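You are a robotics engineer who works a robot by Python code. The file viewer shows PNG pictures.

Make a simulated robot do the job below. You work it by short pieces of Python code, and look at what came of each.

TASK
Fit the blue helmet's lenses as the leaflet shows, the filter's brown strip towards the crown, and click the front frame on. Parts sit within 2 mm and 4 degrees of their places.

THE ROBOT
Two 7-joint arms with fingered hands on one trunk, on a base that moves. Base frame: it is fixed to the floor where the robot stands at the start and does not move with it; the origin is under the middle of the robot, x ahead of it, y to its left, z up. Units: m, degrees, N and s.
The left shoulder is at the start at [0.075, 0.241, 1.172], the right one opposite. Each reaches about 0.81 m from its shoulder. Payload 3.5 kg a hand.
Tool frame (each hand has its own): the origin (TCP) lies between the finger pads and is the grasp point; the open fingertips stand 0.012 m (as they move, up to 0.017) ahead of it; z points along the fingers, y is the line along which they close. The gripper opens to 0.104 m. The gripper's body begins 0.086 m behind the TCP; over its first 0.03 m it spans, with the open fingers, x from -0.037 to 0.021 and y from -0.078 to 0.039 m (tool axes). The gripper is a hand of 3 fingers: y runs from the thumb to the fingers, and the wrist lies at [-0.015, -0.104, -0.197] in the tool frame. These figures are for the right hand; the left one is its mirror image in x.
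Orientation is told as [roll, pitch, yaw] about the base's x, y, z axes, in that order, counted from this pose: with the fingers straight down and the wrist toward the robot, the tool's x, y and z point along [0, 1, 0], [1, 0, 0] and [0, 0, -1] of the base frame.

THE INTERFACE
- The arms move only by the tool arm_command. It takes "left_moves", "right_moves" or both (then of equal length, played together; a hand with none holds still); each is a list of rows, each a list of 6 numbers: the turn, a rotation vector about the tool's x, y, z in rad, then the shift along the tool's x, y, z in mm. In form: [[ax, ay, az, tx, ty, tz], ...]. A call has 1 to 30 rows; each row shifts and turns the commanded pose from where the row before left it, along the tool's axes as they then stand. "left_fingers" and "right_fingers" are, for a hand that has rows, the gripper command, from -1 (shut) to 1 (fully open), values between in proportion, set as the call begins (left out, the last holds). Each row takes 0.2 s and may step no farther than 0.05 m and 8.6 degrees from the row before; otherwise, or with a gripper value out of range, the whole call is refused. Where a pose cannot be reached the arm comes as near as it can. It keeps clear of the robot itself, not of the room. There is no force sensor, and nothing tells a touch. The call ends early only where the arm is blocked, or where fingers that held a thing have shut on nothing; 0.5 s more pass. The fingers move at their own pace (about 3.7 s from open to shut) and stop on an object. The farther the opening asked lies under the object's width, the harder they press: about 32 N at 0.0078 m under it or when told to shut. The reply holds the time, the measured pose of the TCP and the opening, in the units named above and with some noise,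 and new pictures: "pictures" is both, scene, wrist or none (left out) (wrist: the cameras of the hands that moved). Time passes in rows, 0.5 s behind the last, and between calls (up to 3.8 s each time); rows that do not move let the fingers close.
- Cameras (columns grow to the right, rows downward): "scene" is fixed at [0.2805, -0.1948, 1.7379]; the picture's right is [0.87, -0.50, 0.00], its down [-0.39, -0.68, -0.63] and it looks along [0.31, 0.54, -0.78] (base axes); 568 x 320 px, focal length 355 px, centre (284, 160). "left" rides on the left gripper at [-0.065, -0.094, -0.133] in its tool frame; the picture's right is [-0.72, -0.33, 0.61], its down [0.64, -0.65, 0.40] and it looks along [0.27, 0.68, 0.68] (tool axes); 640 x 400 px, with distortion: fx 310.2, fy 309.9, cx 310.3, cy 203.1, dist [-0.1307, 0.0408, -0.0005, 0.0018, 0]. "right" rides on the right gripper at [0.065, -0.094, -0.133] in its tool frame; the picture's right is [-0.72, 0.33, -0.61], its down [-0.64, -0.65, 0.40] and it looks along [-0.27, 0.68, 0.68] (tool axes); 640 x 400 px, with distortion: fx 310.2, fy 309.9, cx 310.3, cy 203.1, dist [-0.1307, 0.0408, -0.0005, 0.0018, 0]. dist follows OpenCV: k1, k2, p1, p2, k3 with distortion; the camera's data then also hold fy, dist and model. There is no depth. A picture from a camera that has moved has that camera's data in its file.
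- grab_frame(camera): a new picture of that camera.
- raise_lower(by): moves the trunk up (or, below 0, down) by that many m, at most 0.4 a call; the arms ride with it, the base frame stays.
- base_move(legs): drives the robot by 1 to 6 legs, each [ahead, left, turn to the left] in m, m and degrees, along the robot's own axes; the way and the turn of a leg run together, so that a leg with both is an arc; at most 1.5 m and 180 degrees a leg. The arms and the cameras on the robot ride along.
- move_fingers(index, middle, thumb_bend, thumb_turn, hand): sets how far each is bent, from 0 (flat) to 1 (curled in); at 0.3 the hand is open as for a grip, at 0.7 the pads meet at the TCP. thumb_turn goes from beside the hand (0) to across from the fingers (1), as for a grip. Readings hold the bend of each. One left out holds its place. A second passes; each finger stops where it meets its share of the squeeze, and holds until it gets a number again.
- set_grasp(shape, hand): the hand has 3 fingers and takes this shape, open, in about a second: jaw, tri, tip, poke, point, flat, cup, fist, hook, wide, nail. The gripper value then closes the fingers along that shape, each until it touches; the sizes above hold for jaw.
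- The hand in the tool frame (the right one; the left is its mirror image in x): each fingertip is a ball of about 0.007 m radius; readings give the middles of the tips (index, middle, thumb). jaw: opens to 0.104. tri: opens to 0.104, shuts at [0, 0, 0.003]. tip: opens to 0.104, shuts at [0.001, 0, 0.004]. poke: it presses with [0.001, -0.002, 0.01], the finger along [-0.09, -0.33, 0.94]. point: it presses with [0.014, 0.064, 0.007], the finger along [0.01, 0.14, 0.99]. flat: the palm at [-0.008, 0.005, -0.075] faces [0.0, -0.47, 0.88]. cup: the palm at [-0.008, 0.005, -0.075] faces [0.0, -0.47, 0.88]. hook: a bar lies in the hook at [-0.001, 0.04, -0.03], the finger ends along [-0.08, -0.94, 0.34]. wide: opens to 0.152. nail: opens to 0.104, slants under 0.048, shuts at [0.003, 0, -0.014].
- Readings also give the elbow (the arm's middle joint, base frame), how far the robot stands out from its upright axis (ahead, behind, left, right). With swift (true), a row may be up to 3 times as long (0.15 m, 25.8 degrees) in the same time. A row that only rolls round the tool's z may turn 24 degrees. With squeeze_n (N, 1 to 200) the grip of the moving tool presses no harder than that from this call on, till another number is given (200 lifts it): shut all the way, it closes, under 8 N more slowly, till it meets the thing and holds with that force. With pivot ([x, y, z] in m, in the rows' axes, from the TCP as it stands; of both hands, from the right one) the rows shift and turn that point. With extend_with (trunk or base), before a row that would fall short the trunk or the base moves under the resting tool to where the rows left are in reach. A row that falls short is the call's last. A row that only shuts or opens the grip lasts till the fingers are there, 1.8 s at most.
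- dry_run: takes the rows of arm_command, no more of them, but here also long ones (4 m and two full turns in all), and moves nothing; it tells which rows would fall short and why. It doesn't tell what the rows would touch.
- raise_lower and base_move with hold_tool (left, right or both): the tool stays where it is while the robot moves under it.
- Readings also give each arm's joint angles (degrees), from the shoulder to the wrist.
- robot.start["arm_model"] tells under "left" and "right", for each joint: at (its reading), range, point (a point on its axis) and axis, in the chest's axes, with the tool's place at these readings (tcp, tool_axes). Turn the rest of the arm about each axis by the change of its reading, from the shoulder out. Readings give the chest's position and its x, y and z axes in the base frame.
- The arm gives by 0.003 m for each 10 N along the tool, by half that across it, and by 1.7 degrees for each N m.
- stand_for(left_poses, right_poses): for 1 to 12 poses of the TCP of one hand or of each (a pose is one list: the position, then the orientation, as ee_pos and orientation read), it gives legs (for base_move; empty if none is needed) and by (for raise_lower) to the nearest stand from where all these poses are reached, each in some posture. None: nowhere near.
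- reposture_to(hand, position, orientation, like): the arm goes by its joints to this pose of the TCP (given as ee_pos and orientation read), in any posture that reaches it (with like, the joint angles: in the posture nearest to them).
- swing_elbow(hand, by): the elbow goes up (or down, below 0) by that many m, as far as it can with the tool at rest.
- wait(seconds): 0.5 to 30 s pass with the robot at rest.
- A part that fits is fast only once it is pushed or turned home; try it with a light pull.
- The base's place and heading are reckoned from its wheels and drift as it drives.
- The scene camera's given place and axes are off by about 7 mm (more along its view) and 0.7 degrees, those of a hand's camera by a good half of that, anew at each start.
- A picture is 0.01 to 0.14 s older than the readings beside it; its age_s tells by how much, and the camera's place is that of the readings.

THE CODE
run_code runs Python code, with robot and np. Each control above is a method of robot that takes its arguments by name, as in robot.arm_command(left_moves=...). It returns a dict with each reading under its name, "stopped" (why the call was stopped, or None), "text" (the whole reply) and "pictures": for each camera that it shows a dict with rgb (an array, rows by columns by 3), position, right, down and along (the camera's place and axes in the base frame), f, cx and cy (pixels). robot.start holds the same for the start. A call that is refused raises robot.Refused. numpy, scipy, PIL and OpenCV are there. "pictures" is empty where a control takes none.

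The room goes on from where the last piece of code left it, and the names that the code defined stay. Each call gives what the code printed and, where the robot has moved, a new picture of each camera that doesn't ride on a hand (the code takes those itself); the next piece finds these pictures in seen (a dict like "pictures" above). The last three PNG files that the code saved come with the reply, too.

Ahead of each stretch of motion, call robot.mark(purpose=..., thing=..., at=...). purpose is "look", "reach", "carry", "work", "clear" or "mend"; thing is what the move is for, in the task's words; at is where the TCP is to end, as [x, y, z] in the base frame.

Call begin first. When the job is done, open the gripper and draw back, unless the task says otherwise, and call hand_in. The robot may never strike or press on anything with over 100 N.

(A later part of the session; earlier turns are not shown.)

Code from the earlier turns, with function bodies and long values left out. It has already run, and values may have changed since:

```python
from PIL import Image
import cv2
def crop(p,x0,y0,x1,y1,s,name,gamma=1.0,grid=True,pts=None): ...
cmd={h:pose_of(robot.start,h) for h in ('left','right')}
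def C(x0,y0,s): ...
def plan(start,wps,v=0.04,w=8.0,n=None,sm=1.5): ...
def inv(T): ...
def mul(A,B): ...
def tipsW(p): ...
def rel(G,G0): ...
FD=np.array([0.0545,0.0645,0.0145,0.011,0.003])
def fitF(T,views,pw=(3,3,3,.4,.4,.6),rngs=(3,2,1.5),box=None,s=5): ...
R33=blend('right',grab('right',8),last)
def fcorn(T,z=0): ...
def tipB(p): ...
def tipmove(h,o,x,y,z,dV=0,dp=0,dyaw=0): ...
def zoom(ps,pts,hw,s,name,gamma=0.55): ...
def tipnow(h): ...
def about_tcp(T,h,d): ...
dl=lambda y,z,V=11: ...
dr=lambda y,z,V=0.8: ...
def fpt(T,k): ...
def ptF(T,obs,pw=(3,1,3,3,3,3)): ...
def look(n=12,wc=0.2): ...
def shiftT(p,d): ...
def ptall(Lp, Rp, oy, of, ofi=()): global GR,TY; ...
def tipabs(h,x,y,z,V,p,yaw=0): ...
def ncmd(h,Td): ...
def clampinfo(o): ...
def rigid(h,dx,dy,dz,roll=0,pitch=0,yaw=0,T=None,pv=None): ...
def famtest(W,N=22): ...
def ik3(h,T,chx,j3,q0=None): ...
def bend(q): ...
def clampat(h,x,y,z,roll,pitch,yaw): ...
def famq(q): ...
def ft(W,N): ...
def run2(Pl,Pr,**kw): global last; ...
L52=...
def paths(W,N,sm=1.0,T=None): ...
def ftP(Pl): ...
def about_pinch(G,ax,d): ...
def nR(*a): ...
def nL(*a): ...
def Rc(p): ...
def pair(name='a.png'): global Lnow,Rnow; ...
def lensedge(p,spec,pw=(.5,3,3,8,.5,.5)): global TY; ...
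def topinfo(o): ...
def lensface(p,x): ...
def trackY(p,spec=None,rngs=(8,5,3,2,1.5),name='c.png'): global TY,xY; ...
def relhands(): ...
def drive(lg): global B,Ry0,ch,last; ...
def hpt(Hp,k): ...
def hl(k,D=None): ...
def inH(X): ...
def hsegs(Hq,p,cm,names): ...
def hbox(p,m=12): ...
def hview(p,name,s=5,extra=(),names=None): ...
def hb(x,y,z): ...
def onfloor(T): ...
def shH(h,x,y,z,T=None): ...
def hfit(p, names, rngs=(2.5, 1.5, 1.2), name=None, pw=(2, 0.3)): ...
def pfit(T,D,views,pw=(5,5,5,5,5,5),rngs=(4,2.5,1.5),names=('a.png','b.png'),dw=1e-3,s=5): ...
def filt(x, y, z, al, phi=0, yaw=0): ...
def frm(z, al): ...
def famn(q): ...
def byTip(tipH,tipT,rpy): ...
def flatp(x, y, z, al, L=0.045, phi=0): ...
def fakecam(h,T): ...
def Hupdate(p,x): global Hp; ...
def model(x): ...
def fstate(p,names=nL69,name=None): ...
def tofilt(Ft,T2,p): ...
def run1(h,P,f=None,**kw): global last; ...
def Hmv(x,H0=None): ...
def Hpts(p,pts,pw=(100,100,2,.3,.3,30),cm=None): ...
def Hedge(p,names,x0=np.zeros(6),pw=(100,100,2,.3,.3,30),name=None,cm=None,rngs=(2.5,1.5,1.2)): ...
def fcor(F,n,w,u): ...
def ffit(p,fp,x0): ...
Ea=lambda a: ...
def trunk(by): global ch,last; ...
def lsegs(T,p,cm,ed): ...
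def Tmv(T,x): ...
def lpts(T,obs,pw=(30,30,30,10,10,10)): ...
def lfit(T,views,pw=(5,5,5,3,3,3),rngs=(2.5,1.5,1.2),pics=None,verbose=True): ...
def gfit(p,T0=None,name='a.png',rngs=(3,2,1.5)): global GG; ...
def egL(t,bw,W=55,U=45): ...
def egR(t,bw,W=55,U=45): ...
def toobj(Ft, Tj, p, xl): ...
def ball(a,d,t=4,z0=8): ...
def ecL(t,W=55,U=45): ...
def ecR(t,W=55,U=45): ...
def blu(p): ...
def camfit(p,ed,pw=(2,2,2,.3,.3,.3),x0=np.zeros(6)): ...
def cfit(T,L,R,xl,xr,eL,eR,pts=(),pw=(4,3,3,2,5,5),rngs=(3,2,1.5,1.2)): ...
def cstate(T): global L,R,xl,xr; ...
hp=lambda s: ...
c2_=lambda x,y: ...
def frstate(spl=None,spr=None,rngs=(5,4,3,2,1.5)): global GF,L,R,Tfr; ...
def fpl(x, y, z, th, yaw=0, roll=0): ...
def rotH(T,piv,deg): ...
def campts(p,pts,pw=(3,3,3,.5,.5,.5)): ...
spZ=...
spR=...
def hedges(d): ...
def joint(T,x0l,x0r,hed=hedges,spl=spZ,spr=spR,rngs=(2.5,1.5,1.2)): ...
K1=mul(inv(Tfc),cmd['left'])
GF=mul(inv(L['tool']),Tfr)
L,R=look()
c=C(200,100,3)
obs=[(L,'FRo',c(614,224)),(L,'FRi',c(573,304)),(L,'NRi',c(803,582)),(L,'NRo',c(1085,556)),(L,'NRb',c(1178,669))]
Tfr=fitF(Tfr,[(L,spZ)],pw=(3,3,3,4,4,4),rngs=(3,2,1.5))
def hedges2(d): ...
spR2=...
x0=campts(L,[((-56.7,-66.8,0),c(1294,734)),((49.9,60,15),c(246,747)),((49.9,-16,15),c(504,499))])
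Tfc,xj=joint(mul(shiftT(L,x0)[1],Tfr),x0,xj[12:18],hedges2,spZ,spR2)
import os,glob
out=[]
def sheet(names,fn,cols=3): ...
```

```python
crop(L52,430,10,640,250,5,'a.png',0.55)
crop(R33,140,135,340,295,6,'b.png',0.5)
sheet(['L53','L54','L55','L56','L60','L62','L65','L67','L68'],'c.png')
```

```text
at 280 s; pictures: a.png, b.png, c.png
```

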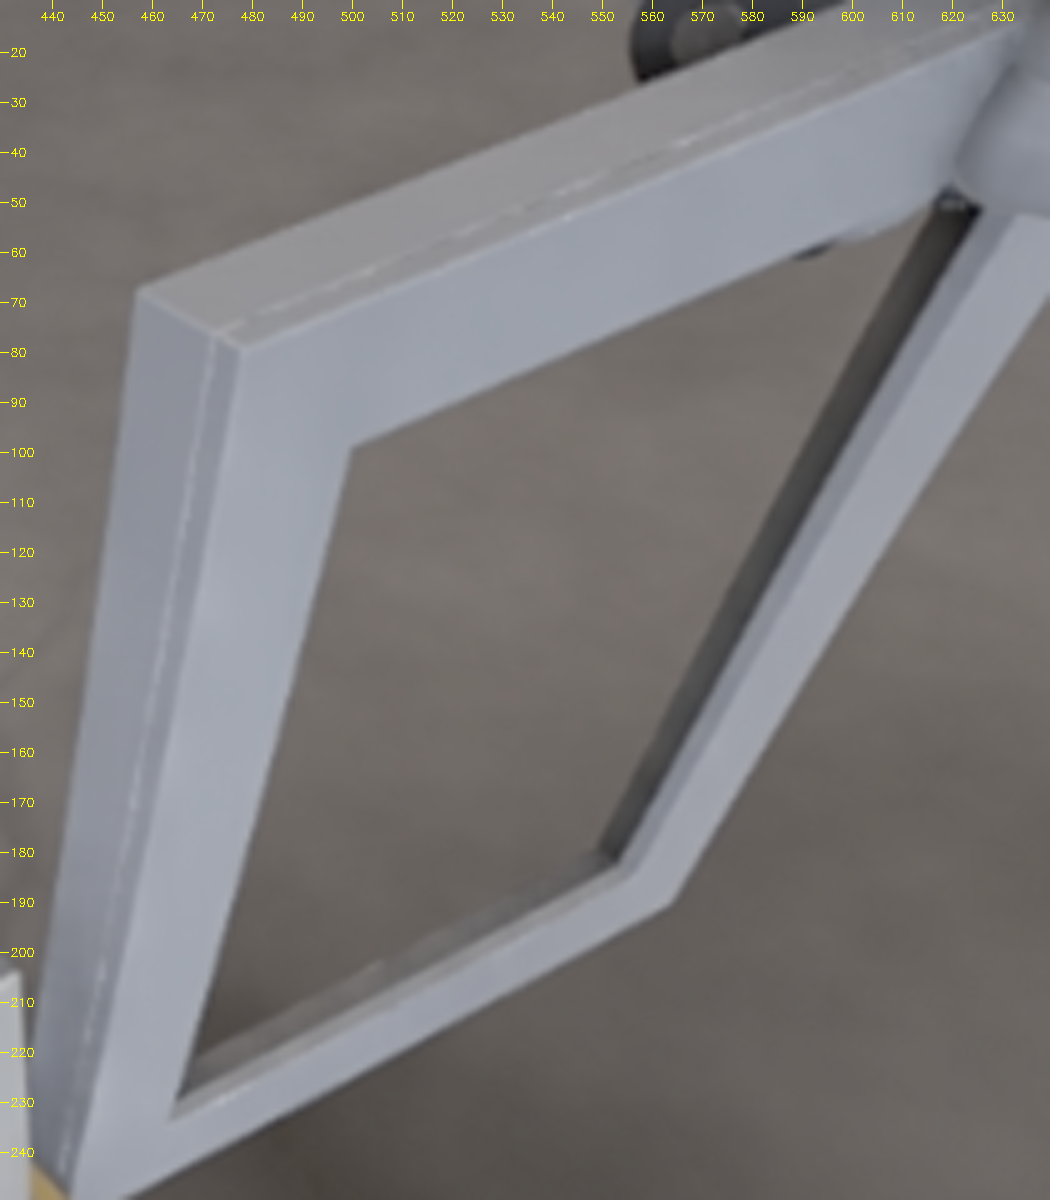

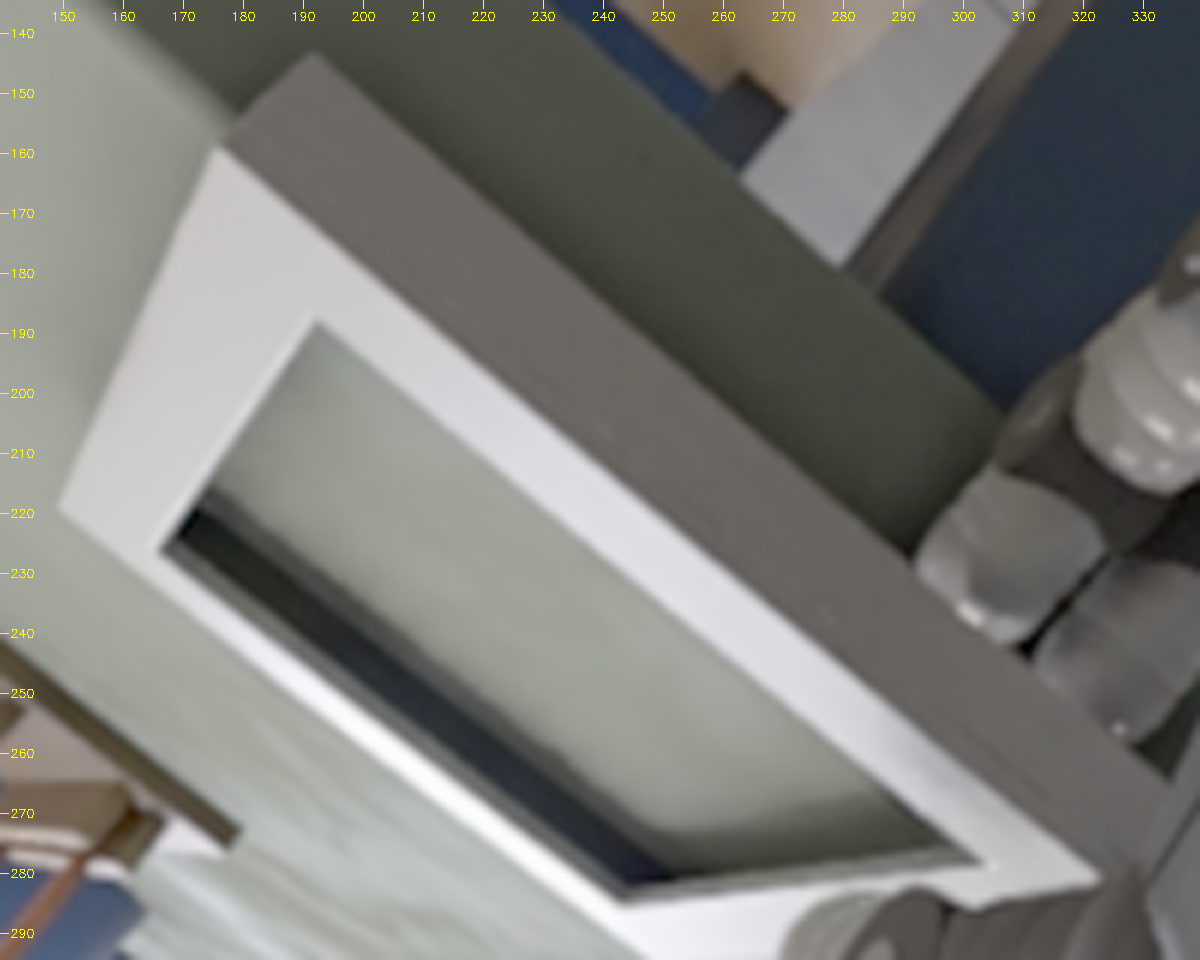

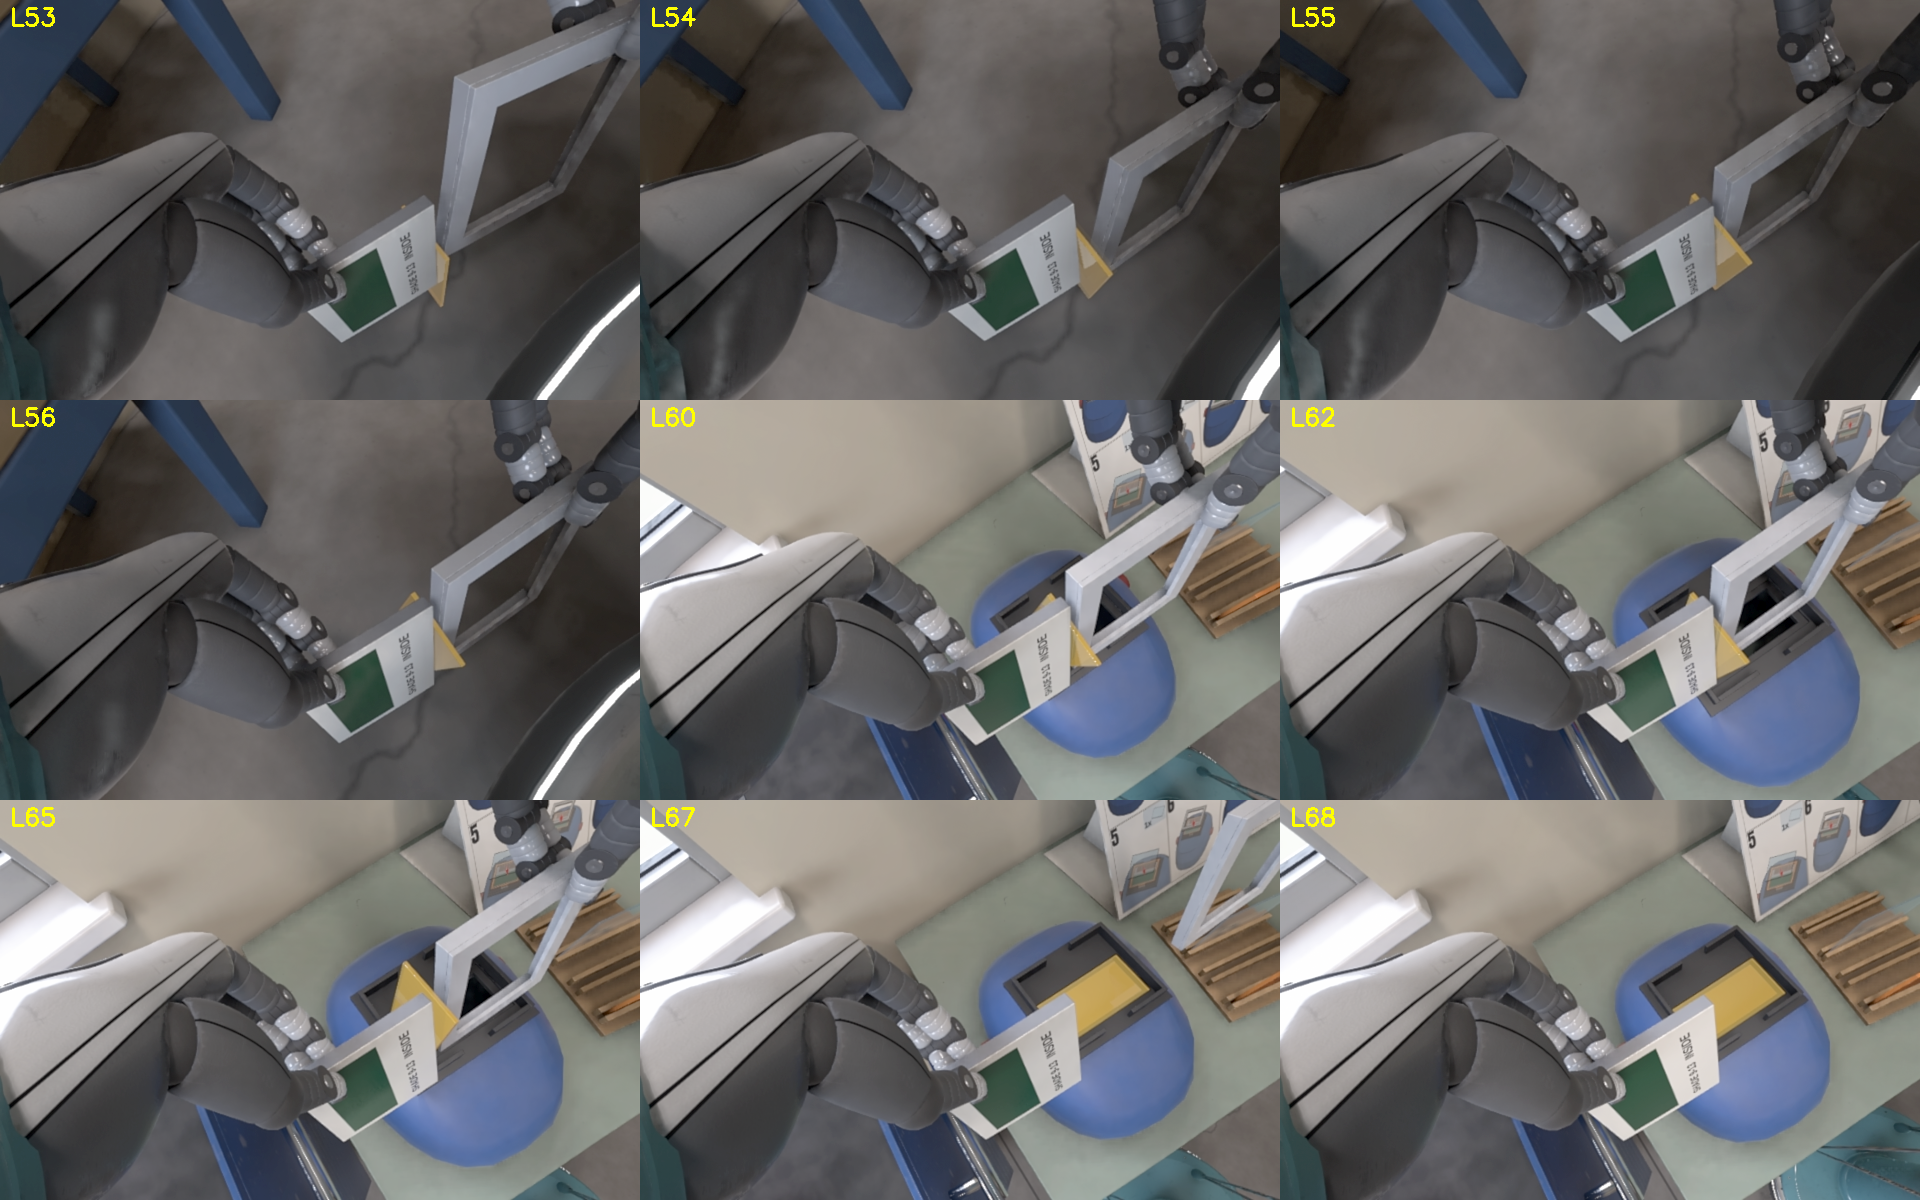

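```python
Ua=fpl(-2.5,0.3,24,12.7,-0.4,3.4);Ub=fpl(-2.5,1.8,24,12.7,-1.0,3.4)
Ta,Tb=mul(Ua,K1),mul(Ub,K1)
print(inH(fcorn(Ub,-FD[3])))
P=plan(cmd['left'],[Ta],0.04,8,3,1.5)+plan(Ta,[Tb],0.04,8,2,1.5)
robot.mark(purpose="mend",thing="front frame",at=[float(v) for v in Tb[0]])
run1('left',P)
L,R=look()
crop(L,200,100,640,400,3,'a.png',0.7)
crop(R,90,220,200,340,9,'b.png',0.7)
print(inH(tipsW(L)))
```

```text
[[ 51.6  64.9  42.5]
 [ 51.  -63.9  35. ]
 [-55.3 -62.1  11. ]
 [-54.7  66.7  18.5]]
t 280.8 stopped None
  left [0.6225 0.5535 1.0144] [13.4, -42.3, -3.5] err mm [ 0.5  0.4 -1. ] deg [-0.2 -0.1  0.1] w 0.0075 q [29.4, 38.9, -70.0, 74.6, -65.4, -40.6, 117.8] 
    tips [[-0.0062, 0.007, 0.0025], [0.0114, 0.0061, 0.0019], [0.0008, -0.0093, 0.0017]] bend [0.7, 0.71, 0.67, 1.0]
[[53.4 -4.  42. ]
 [52.9 13.4 44.8]
 [41.3  5.2 32.8]]
at 281 s; pictures: scene, a.png, b.png
```

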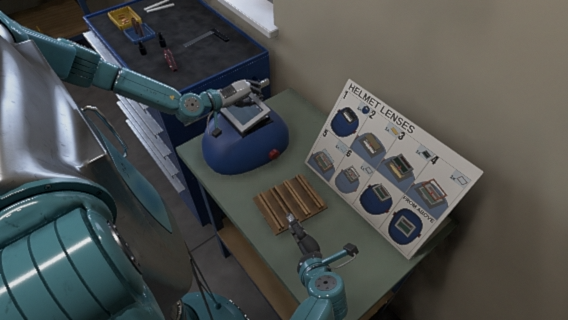

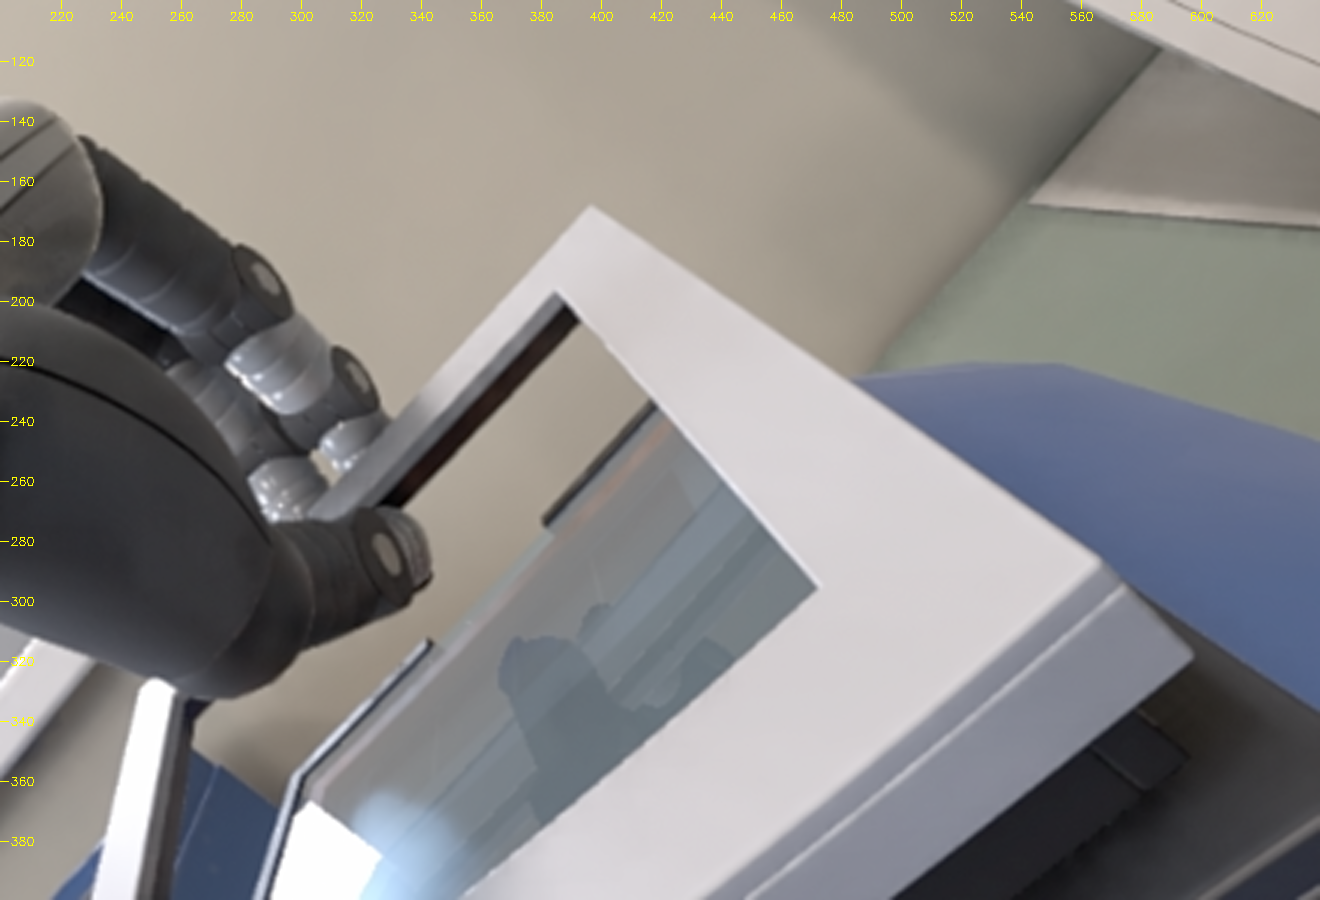

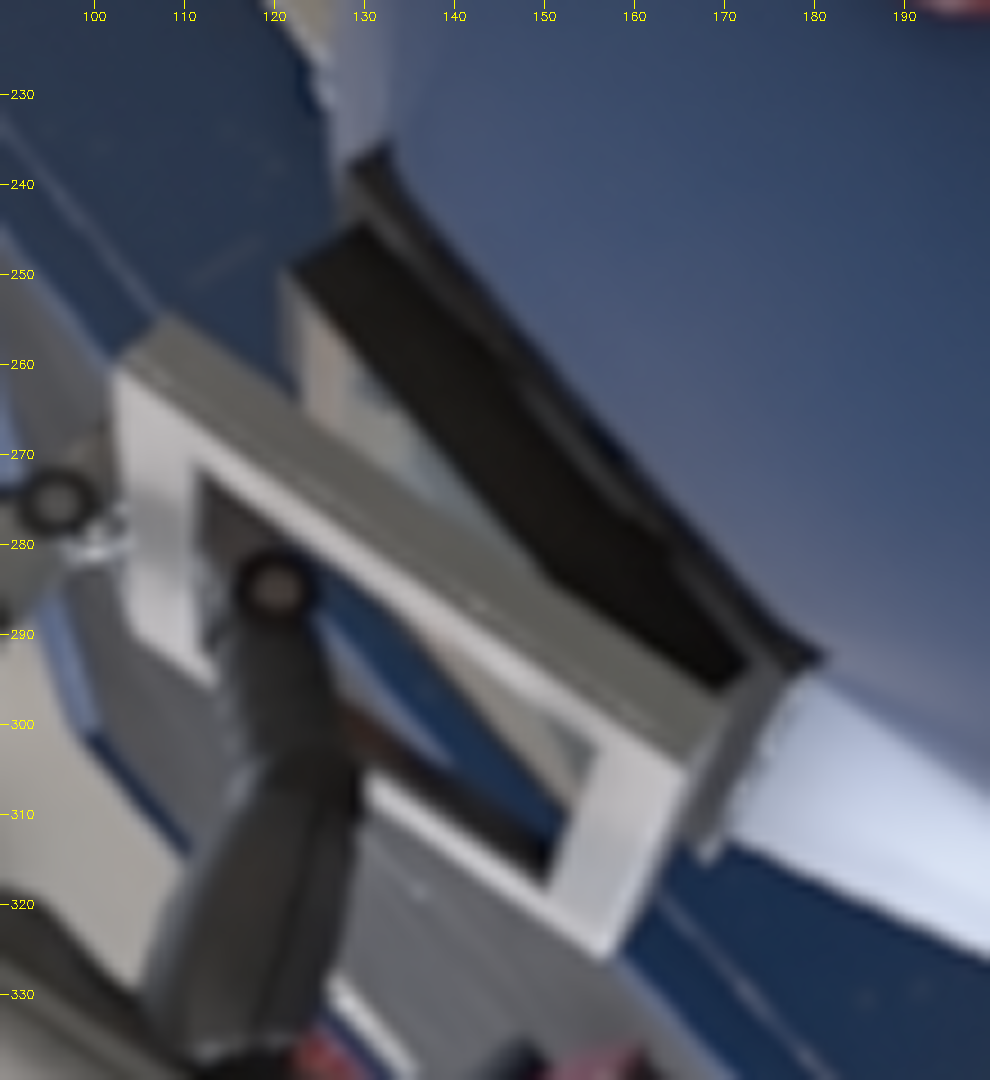

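```python
c=C(200,100,3)
obs=[(L,'FRo',c(591,204)),(L,'FRi',c(556,291)),(L,'NRi',c(818,587)),(L,'NRo',c(1101,559)),(L,'NRb',c(1196,656))]
Tfr=ptF(mul(L['tool'],GF),obs,pw=(3,3,3,3,3,3))
Tfr=fitF(Tfr,[(L,spZ)],pw=(3,3,3,4,4,4),rngs=(3,2,1.5))
print('in hand',rel(mul(inv(L['tool']),Tfr),GF))
print('raw',inH(fcorn(Tfr,-FD[3])))
def hedges3(d):
    hz=14.3+d[0];a=49.9+d[1];b=60+d[1];fa=56.7+d[2];fb=66.8+d[2]
    eL=[((a,19,hz),(a,57,hz)),((a,-18,hz),(a,-42,hz)),((47,b,hz),(20,b,hz)),((-39,-fb,0),(-50,-fb,0)),((-fa,-62,0),(-fa,-57,0)),((-a,-b,0.5),(-a,-b,5)),((-a,-59,0),(-a,-56.5,0))]
    eR=[((46,-b,hz),(-15,-b,hz)),((46,-b,0),(-46,-b,0)),((a,-b,2),(a,-b,12)),((-a,-b,1),(-a,-b,6)),((-fa,-55,0),(-fa,55,0))]
    return eL,eR
x0=campts(L,[((-49.9,-60,0),c(1192,755)),((49.9,60,15),c(295,770)),((49.9,-16,15),c(541,517))])
Tfc,xj=joint(mul(shiftT(L,x0)[1],Tfr),x0,xj[12:18],hedges3,spZ,spR)
L109,R109=L,R;Tfc109,Tfr109,xj109=Tfc,Tfr,xj
```

```text
pt [-0.15 -1.38 -0.39  0.25 -0.56  1.43] [ 0.2  0.3 -0.  -0.3 -0.3  0.1  0.2  0.3 -0.  -0.4]
LtoF:55/-0.10/0.10 LtiF:42/0.20/0.10 LtoR:89/0.00/0.10 LtiR:43/0.00/0.00 LtiL:7/-0.00/0.00 LtiN:68/0.20/0.10 LtoN:72/-0.20/0.00 LboN:51/0.10/0.00
[-0.02  0.02  0.01  0.08 -0.19  0.03  0.    0.    0.    0.    0.    0.  ] [0.16 0.05 0.08 0.1  0.08 0.09]
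tips [[56.7, -4.6, -5.5], [57.0, 12.9, -3.5], [42.8, 4.3, -12.1]]
in hand [-0.17 -1.37 -0.38  0.33 -0.76  1.46]
raw [[ 51.4  65.3  38.7]
 [ 53.8 -63.5  32.4]
 [-52.3 -64.3   7.5]
 [-54.7  64.5  13.8]]
left pts [-0.85 -1.6  -1.06 -0.56 -0.05 -0.3 ] [-0.1 -0.  -0.2  0.6  0.4 -0.5]
LtoF:56/-0.09/0.09 LtiF:42/0.21/0.10 LtoR:89/-0.01/0.10 LtiR:43/0.01/0.10 LtiL:6/0.02/0.00 LtiN:68/0.20/0.10 LtoN:73/-0.20/0.10 LboN:51/0.09/0.10 RtoF:5/-0.09/0.12 RtiF:4/0.89/0.10 RtoR:34/0.19/0.02 RboR:8/-0.21/0.05 RboR:5/0.01/0.00 RtiR:22/0.70/0.20 RtoN:1/-1.23/0.00 RtiN:7/0.01/0.18 RtoL:11/-0.24/0.00 RtiL:9/0.85/0.00 0:28/0.20/0.10 1:22/0.29/0.10 2:17/-0.00/0.10 3:24/-0.12/0.00 4:12/0.14/0.10 5:9/-0.10/0.20 6:5/-0.15/0.00 0:20/-0.08/0.09 1:26/0.20/0.15 2:3/-0.00/0.10 3:3/0.04/0.00 4:7/-0.19/0.09
[ 0.6  -0.58  0.54  0.79  0.18 -0.36 -0.33 -2.24 -0.76 -0.38  0.05  0.62  3.81 -2.29 -4.71 -0.39  0.02  0.14  0.63 -0.11  0.33] [0.23 0.2  0.28 0.11 0.19 0.18]
[[ 50.1  64.7  40.3]
 [ 53.1 -64.1  32.9]
 [-53.2 -65.2   8.8]
 [-56.2  63.5  16.2]]
zyx [  0.61 -12.75   3.38]
at 281 s; pictures: a.png, b.png
```

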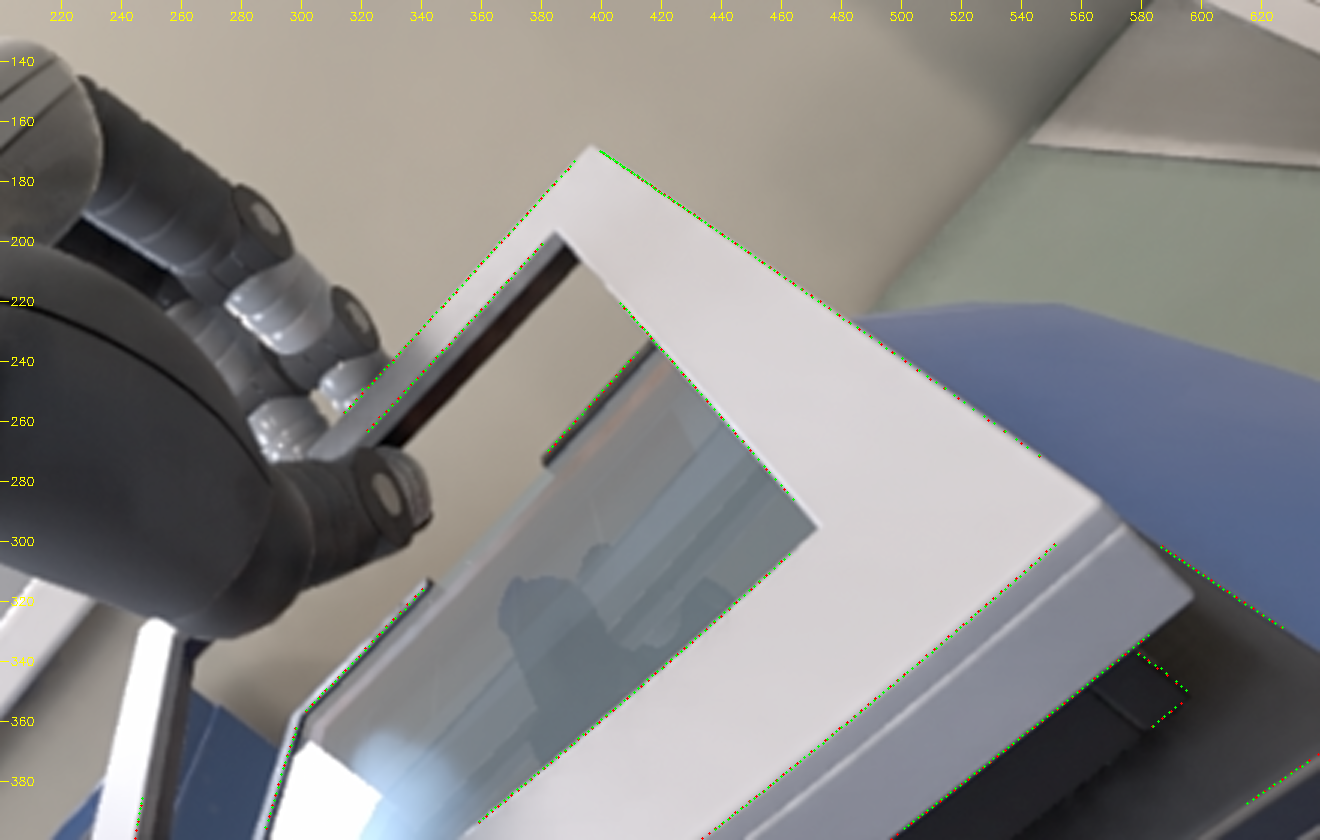

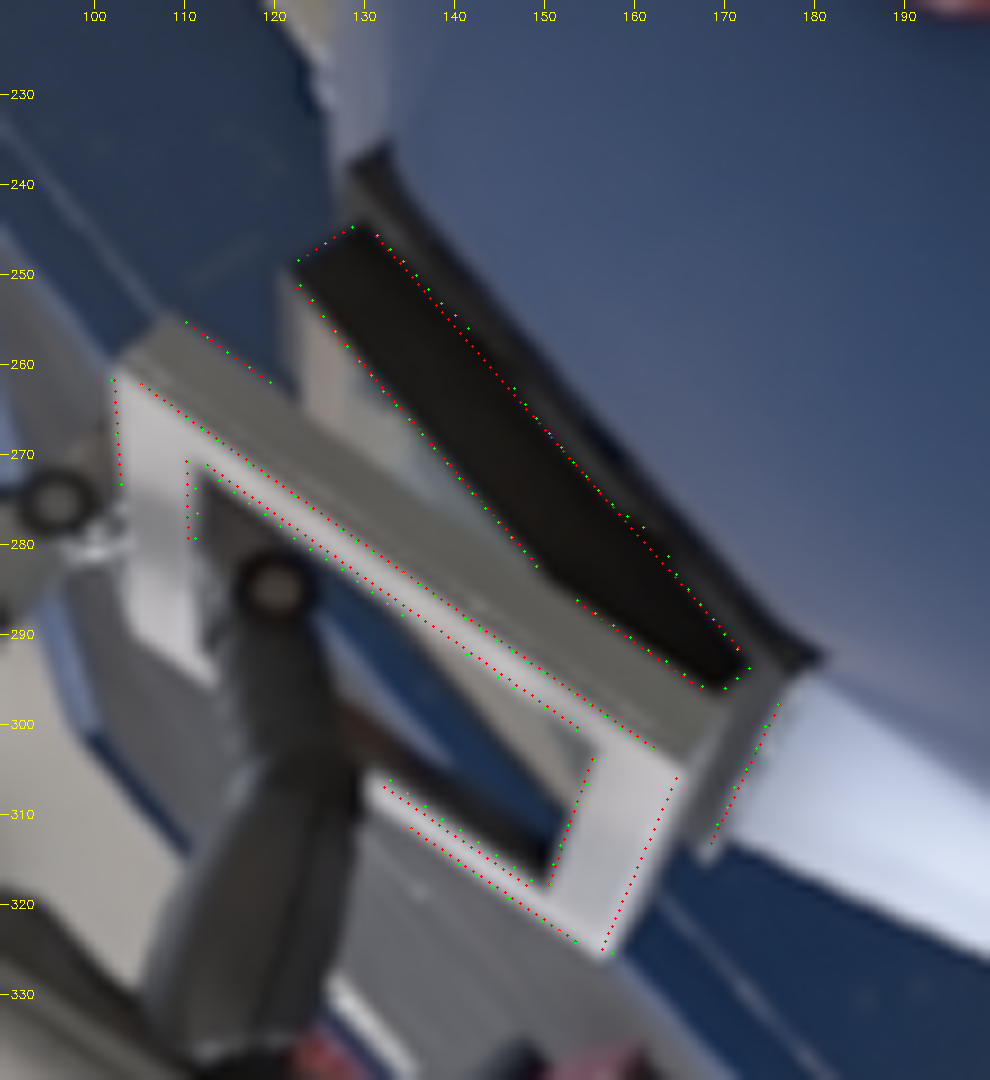

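```python
Ub=fpl(-3.0,1.8,27.3,12.7,-1.0,3.9);Tb=mul(Ub,K1)
robot.mark(purpose="mend",thing="front frame",at=[float(v) for v in Tb[0]])
run1('left',plan(cmd['left'],[Tb],0.04,8,2,1.5))
L,R=look()
crop(L,200,100,640,400,3,'a.png',0.7)
crop(R,90,220,200,340,9,'b.png',0.7)
print(inH(tipsW(L)))
```

```text
t 281.6 stopped None
  left [0.6243 0.5543 1.0187] [14.3, -42.0, -4.2] err mm [ 2.8  1.2 -0.1] deg [-0.   0.1 -0.2] w 0.0075 q [29.5, 39.4, -69.9, 75.8, -64.1, -40.7, 115.7] 
    tips [[-0.0062, 0.007, 0.0025], [0.0114, 0.0061, 0.0019], [0.0008, -0.0093, 0.0017]] bend [0.7, 0.71, 0.67, 1.0]
[[53.8 -2.9 46.1]
 [53.3 14.5 49.2]
 [41.6  6.4 37.1]]
at 282 s; pictures: scene, a.png, b.png
```

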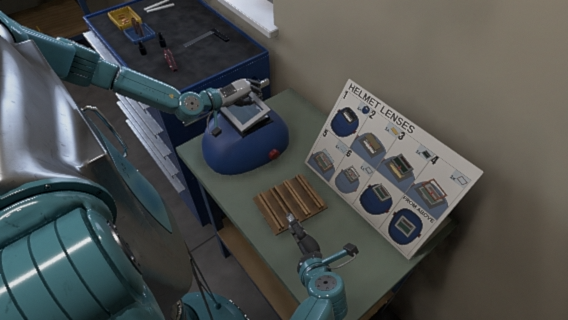

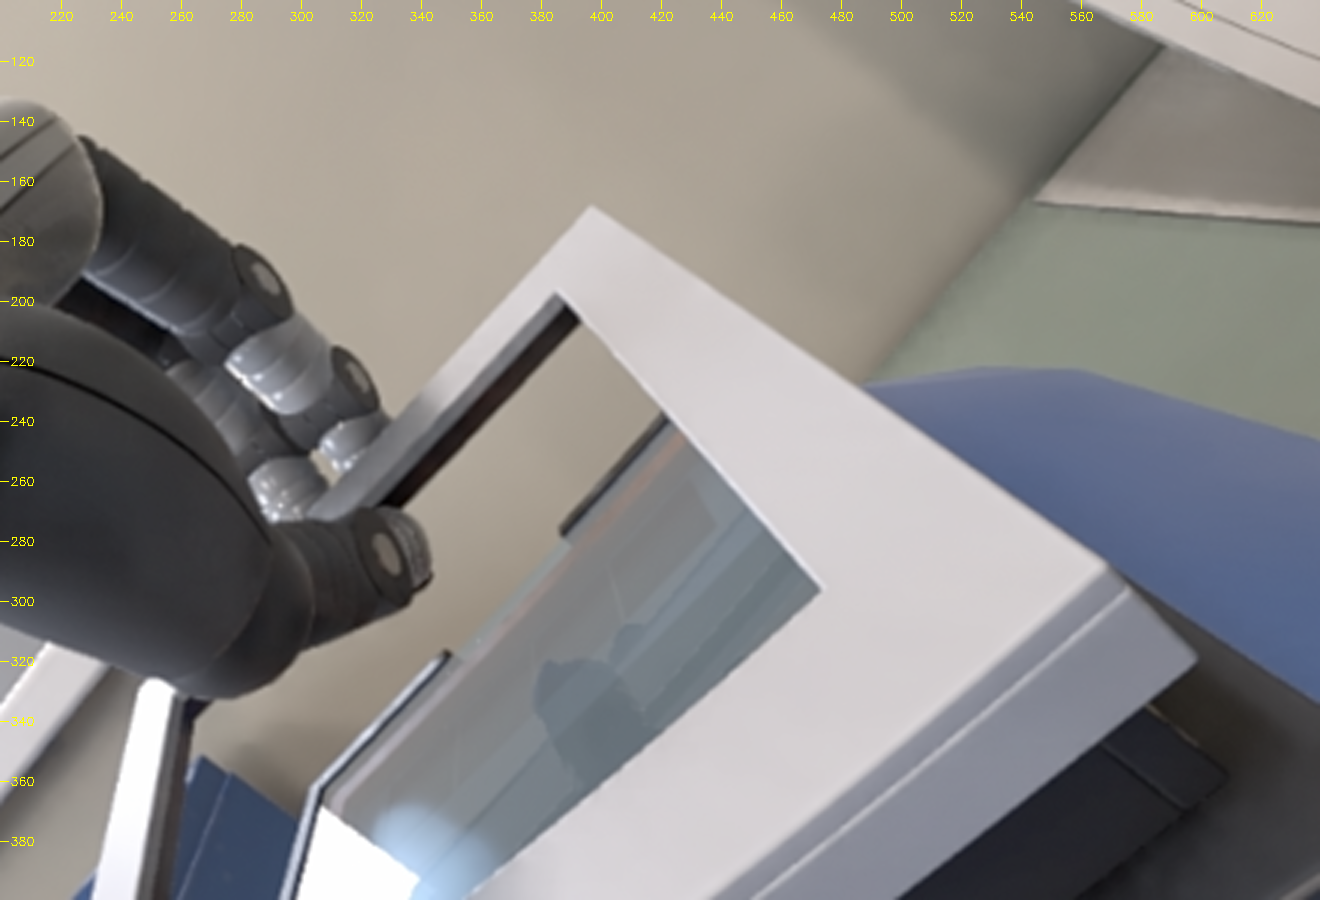

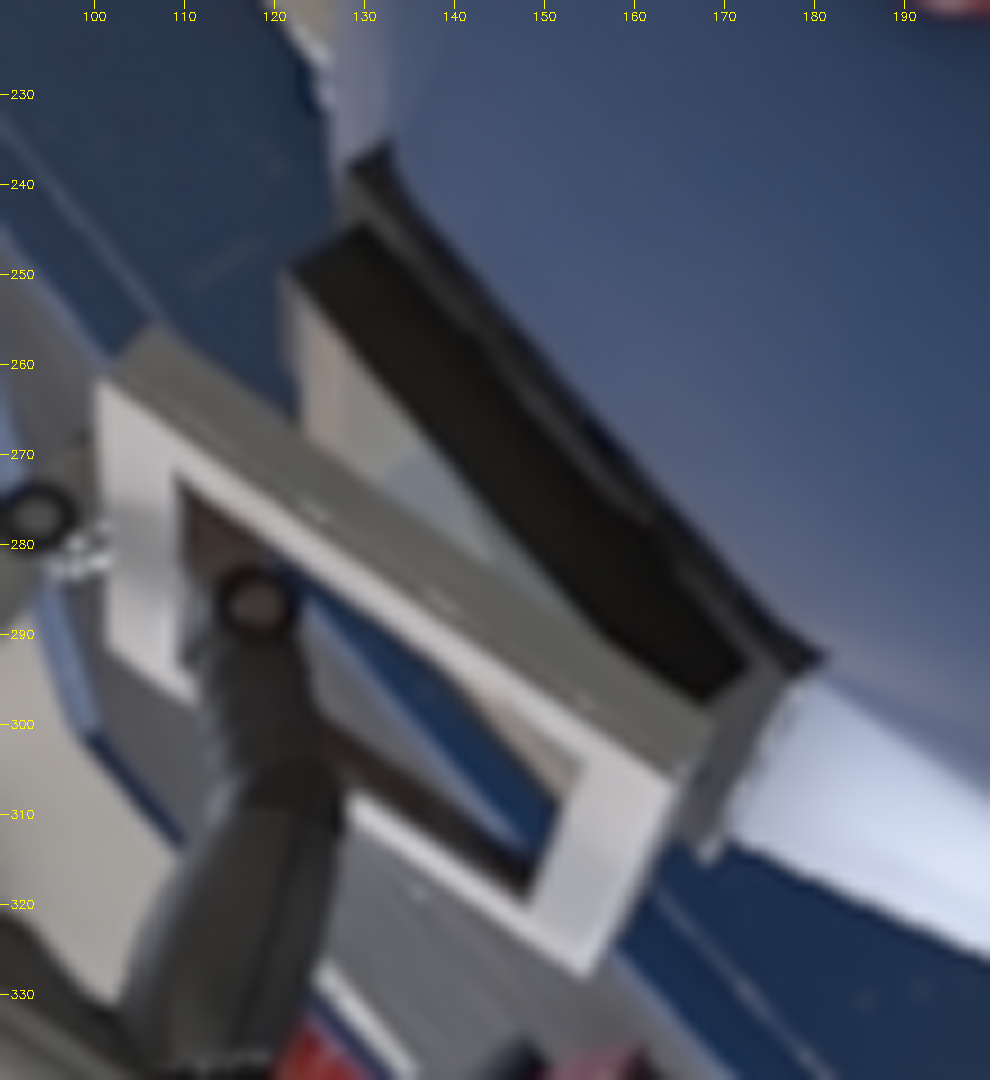

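```python
def meas(pts,hed=hedges3,spr=spR,G=None,obs=None):
    global Tfr,Tfc,xj,Gl
    T=mul(L['tool'],Gl if G is None else G)
    if obs: T=ptF(T,obs,pw=(3,3,3,3,3,3))
    Tfr=fitF(T,[(L,spZ)],pw=(3,3,3,4,4,4),rngs=(4,3,2,1.5))
    Gl=mul(inv(L['tool']),Tfr);print('in hand',rel(Gl,GF));print('raw',inH(fcorn(Tfr,-FD[3])).tolist())
    x0=campts(L,pts)
    Tfc,xj=joint(mul(shiftT(L,x0)[1],Tfr),x0,xj[12:18],hed,spZ,spr)
Gl=mul(inv(L109['tool']),Tfr109)
meas([((-49.9,-60,0),c(1229,773)),((49.9,60,15),c(311,786)),((49.9,-16,15),c(558,526))])
L110,R110=L,R;Tfc110,Tfr110,xj110=Tfc,Tfr,xj
crop(L,520,280,640,400,9,'c.png',0.45)
```

```text
LtoF:55/-0.11/0.10 LtiF:42/0.19/0.10 LtoR:89/-0.01/0.10 LtiR:43/0.00/0.00 LtiL:6/0.01/0.00 LtiN:68/0.20/0.10 LtoN:71/-0.20/0.00 LboN:50/0.10/0.00
[-0.02 -0.03 -0.17  0.16 -0.18  0.02  0.    0.    0.    0.    0.    0.  ] [0.15 0.05 0.08 0.1  0.08 0.09]
tips [[56.7, -4.6, -5.5], [57.0, 13.0, -3.5], [42.8, 4.3, -12.1]]
in hand [-0.19 -1.4  -0.56  0.49 -0.94  1.48]
raw [[51.7, 66.5, 43.9], [54.3, -62.2, 35.7], [-51.8, -62.8, 10.6], [-54.4, 65.9, 18.8]]
left pts [ 0.93 -1.33 -1.6  -0.26 -0.19 -0.19] [ 0.1 -0.1  0.1 -0.1 -0.3  0.2]
LtoF:55/-0.09/0.10 LtiF:42/0.31/0.10 LtoR:89/-0.01/0.10 LtiR:43/0.01/0.01 LtiL:6/0.02/0.00 LtiN:68/0.20/0.10 LtoN:71/-0.19/0.00 LboN:50/0.09/0.00 RtoF:5/-0.17/0.10 RtiF:2/0.47/0.35 RtoR:35/0.19/0.00 RboR:7/-0.11/0.00 RboR:5/-0.01/0.00 RtiR:22/0.73/0.05 RtoN:2/-1.07/0.05 RtiN:7/0.08/0.10 RtoL:11/-0.17/0.00 RtiL:9/0.83/0.00 0:28/0.15/0.15 1:22/0.30/0.10 2:15/-0.01/0.00 3:23/0.05/0.00 4:4/0.03/0.05 5:10/0.10/0.35 0:20/-0.08/0.10 1:28/0.24/0.10 2:3/0.18/0.00 3:3/0.01/0.00 4:7/-0.10/0.10
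[ 0.1  -0.38  0.99  0.73  0.27 -0.31  0.84 -2.16 -1.76 -0.19 -0.03  0.68  3.63 -2.7  -3.27 -0.39 -0.06 -0.02  0.59 -0.16  0.22] [0.23 0.2  0.29 0.11 0.2  0.18]
[[ 49.9  64.7  45.1]
 [ 52.9 -63.9  35.7]
 [-53.3 -64.6  11.1]
 [-56.3  64.   20.6]]
zyx [  0.36 -13.04   4.33]
at 282 s; pictures: a.png, b.png, c.png
```

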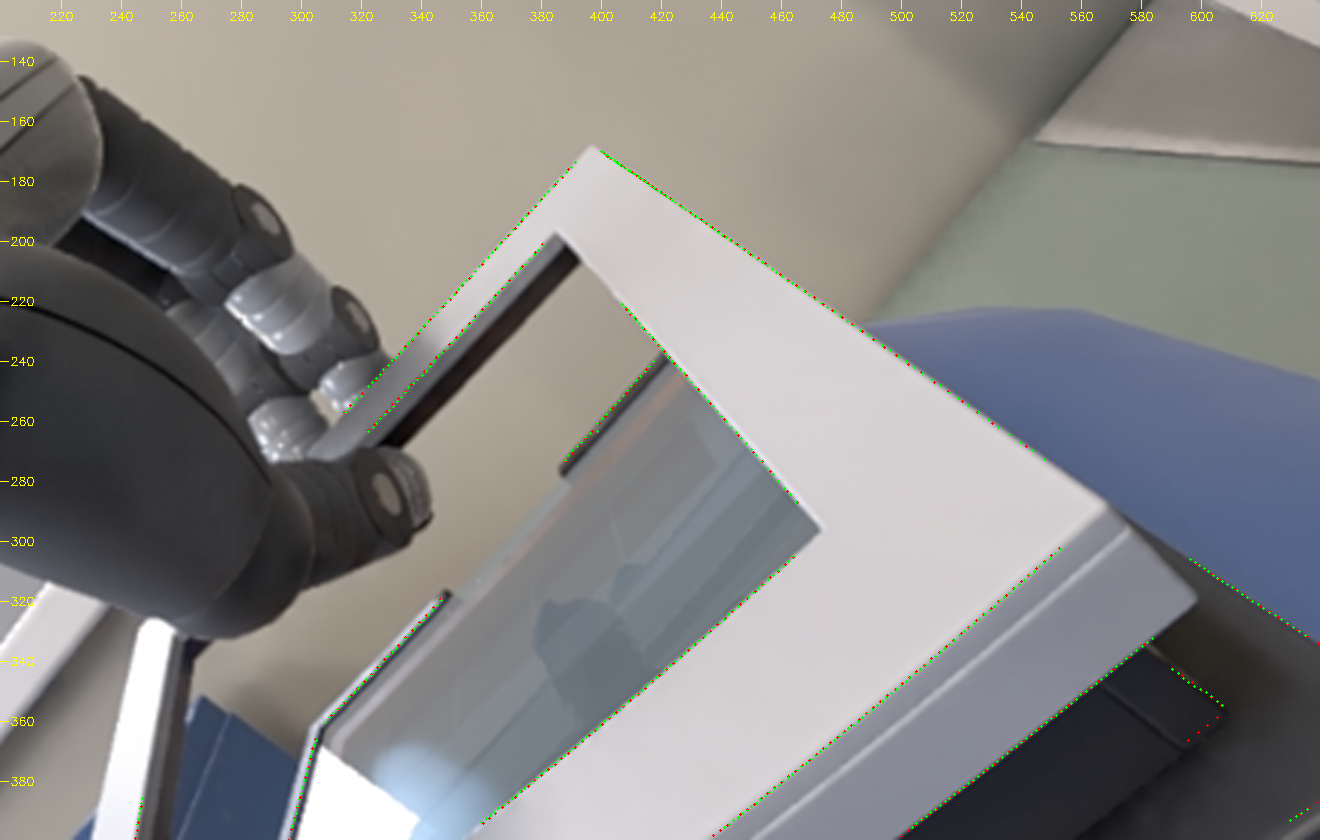

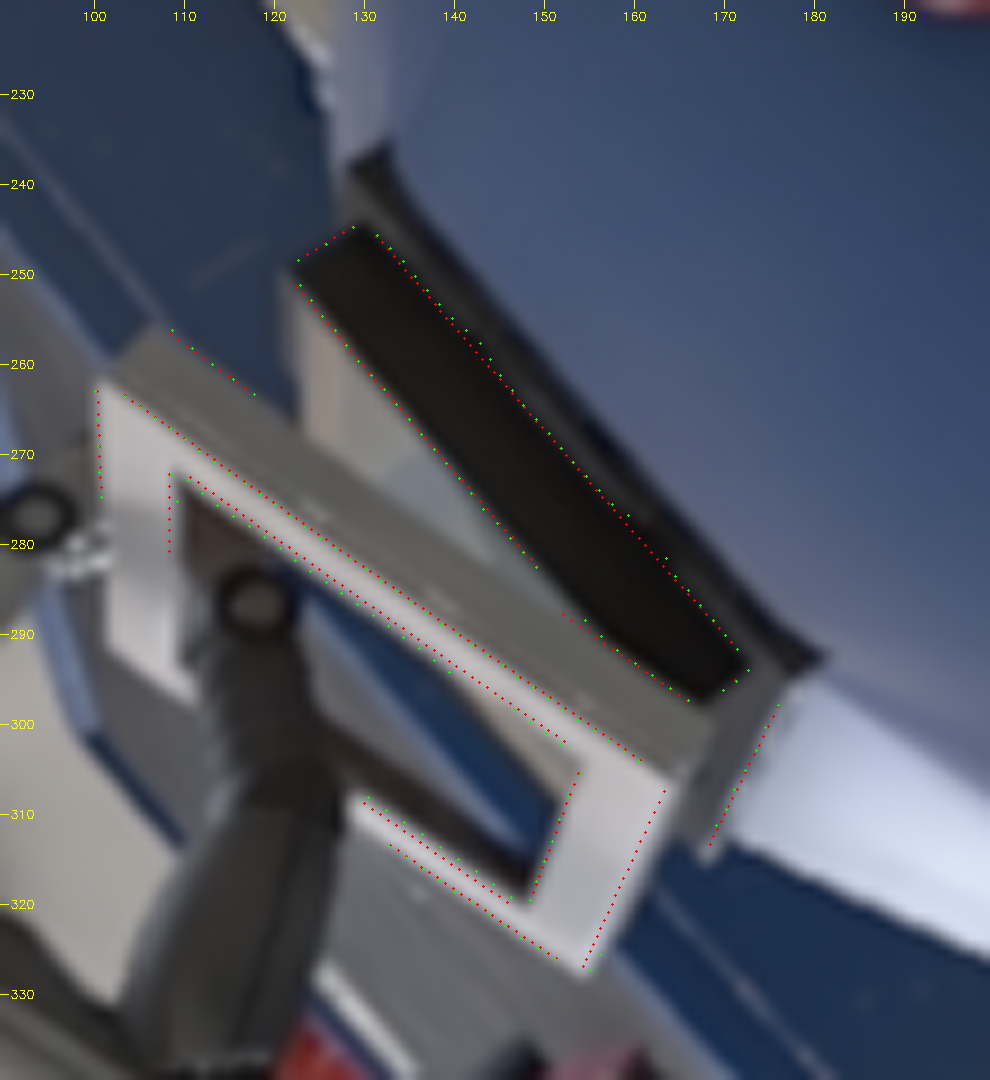

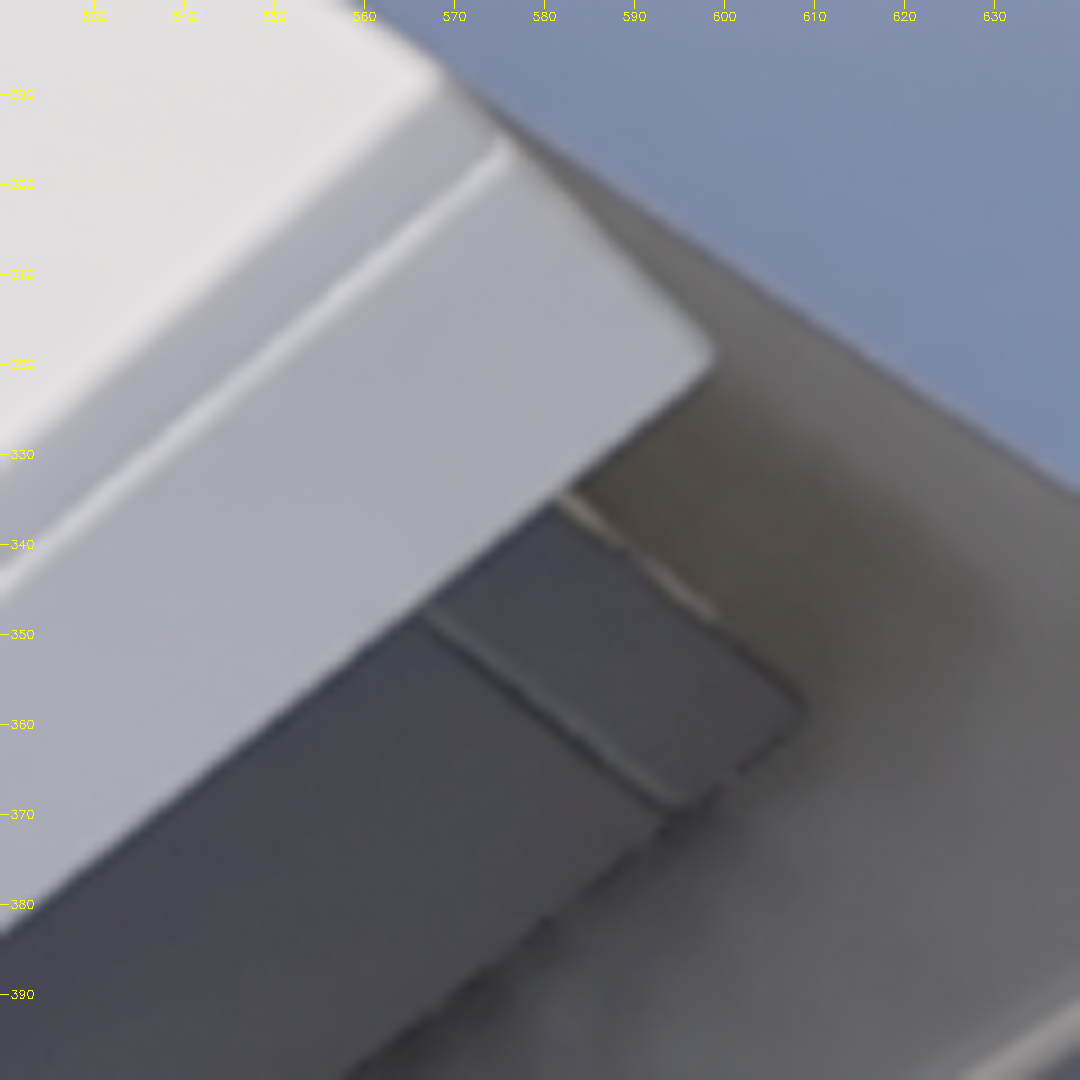

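```python
K2=mul(inv(Tfc),cmd['left']);GF=Gl
print('now',inH(Tfc[0]+Tfc[1]@np.array([-0.0515,0,-0.003])),'arm err',inH(L['tool'][0])-inH(cmd['left'][0]))
Ub=fpl(-2.8,0.4,24.6,13,-0.35,3.3);Tb=mul(Ub,K2);print(inH(fcorn(Ub,-FD[3])).tolist())
robot.mark(purpose="mend",thing="front frame",at=[float(v) for v in Tb[0]])
run1('left',plan(cmd['left'],[Tb],0.04,8,2,1.5))
L,R=look()
crop(L,200,100,640,400,3,'a.png',0.7)
crop(L,520,280,640,400,9,'c.png',0.45)
print(inH(tipsW(L)))
```

```text
now [-53.9  -0.9  25. ] arm err [ 1.5  1.4 -0.1]
[[50.5, 64.7, 43.5], [51.4, -64.1, 36.3], [-54.8, -63.5, 11.7], [-55.7, 65.3, 19.0]]
t 282.3 stopped None
  left [0.6217 0.5528 1.0181] [13.3, -42.2, -4.2] err mm [ 0.5 -0.3 -0.1] deg [0.2 0.  0.1] w 0.0079 q [29.5, 39.9, -69.9, 75.9, -64.9, -39.7, 117.2] 
    tips [[-0.0062, 0.007, 0.0025], [0.0114, 0.0061, 0.0019], [0.0008, -0.0093, 0.0017]] bend [0.7, 0.71, 0.67, 1.0]
[[52.3 -3.4 45.8]
 [52.1 14.  48.6]
 [40.2  5.9 36.7]]
at 282 s; pictures: scene, a.png, c.png
```

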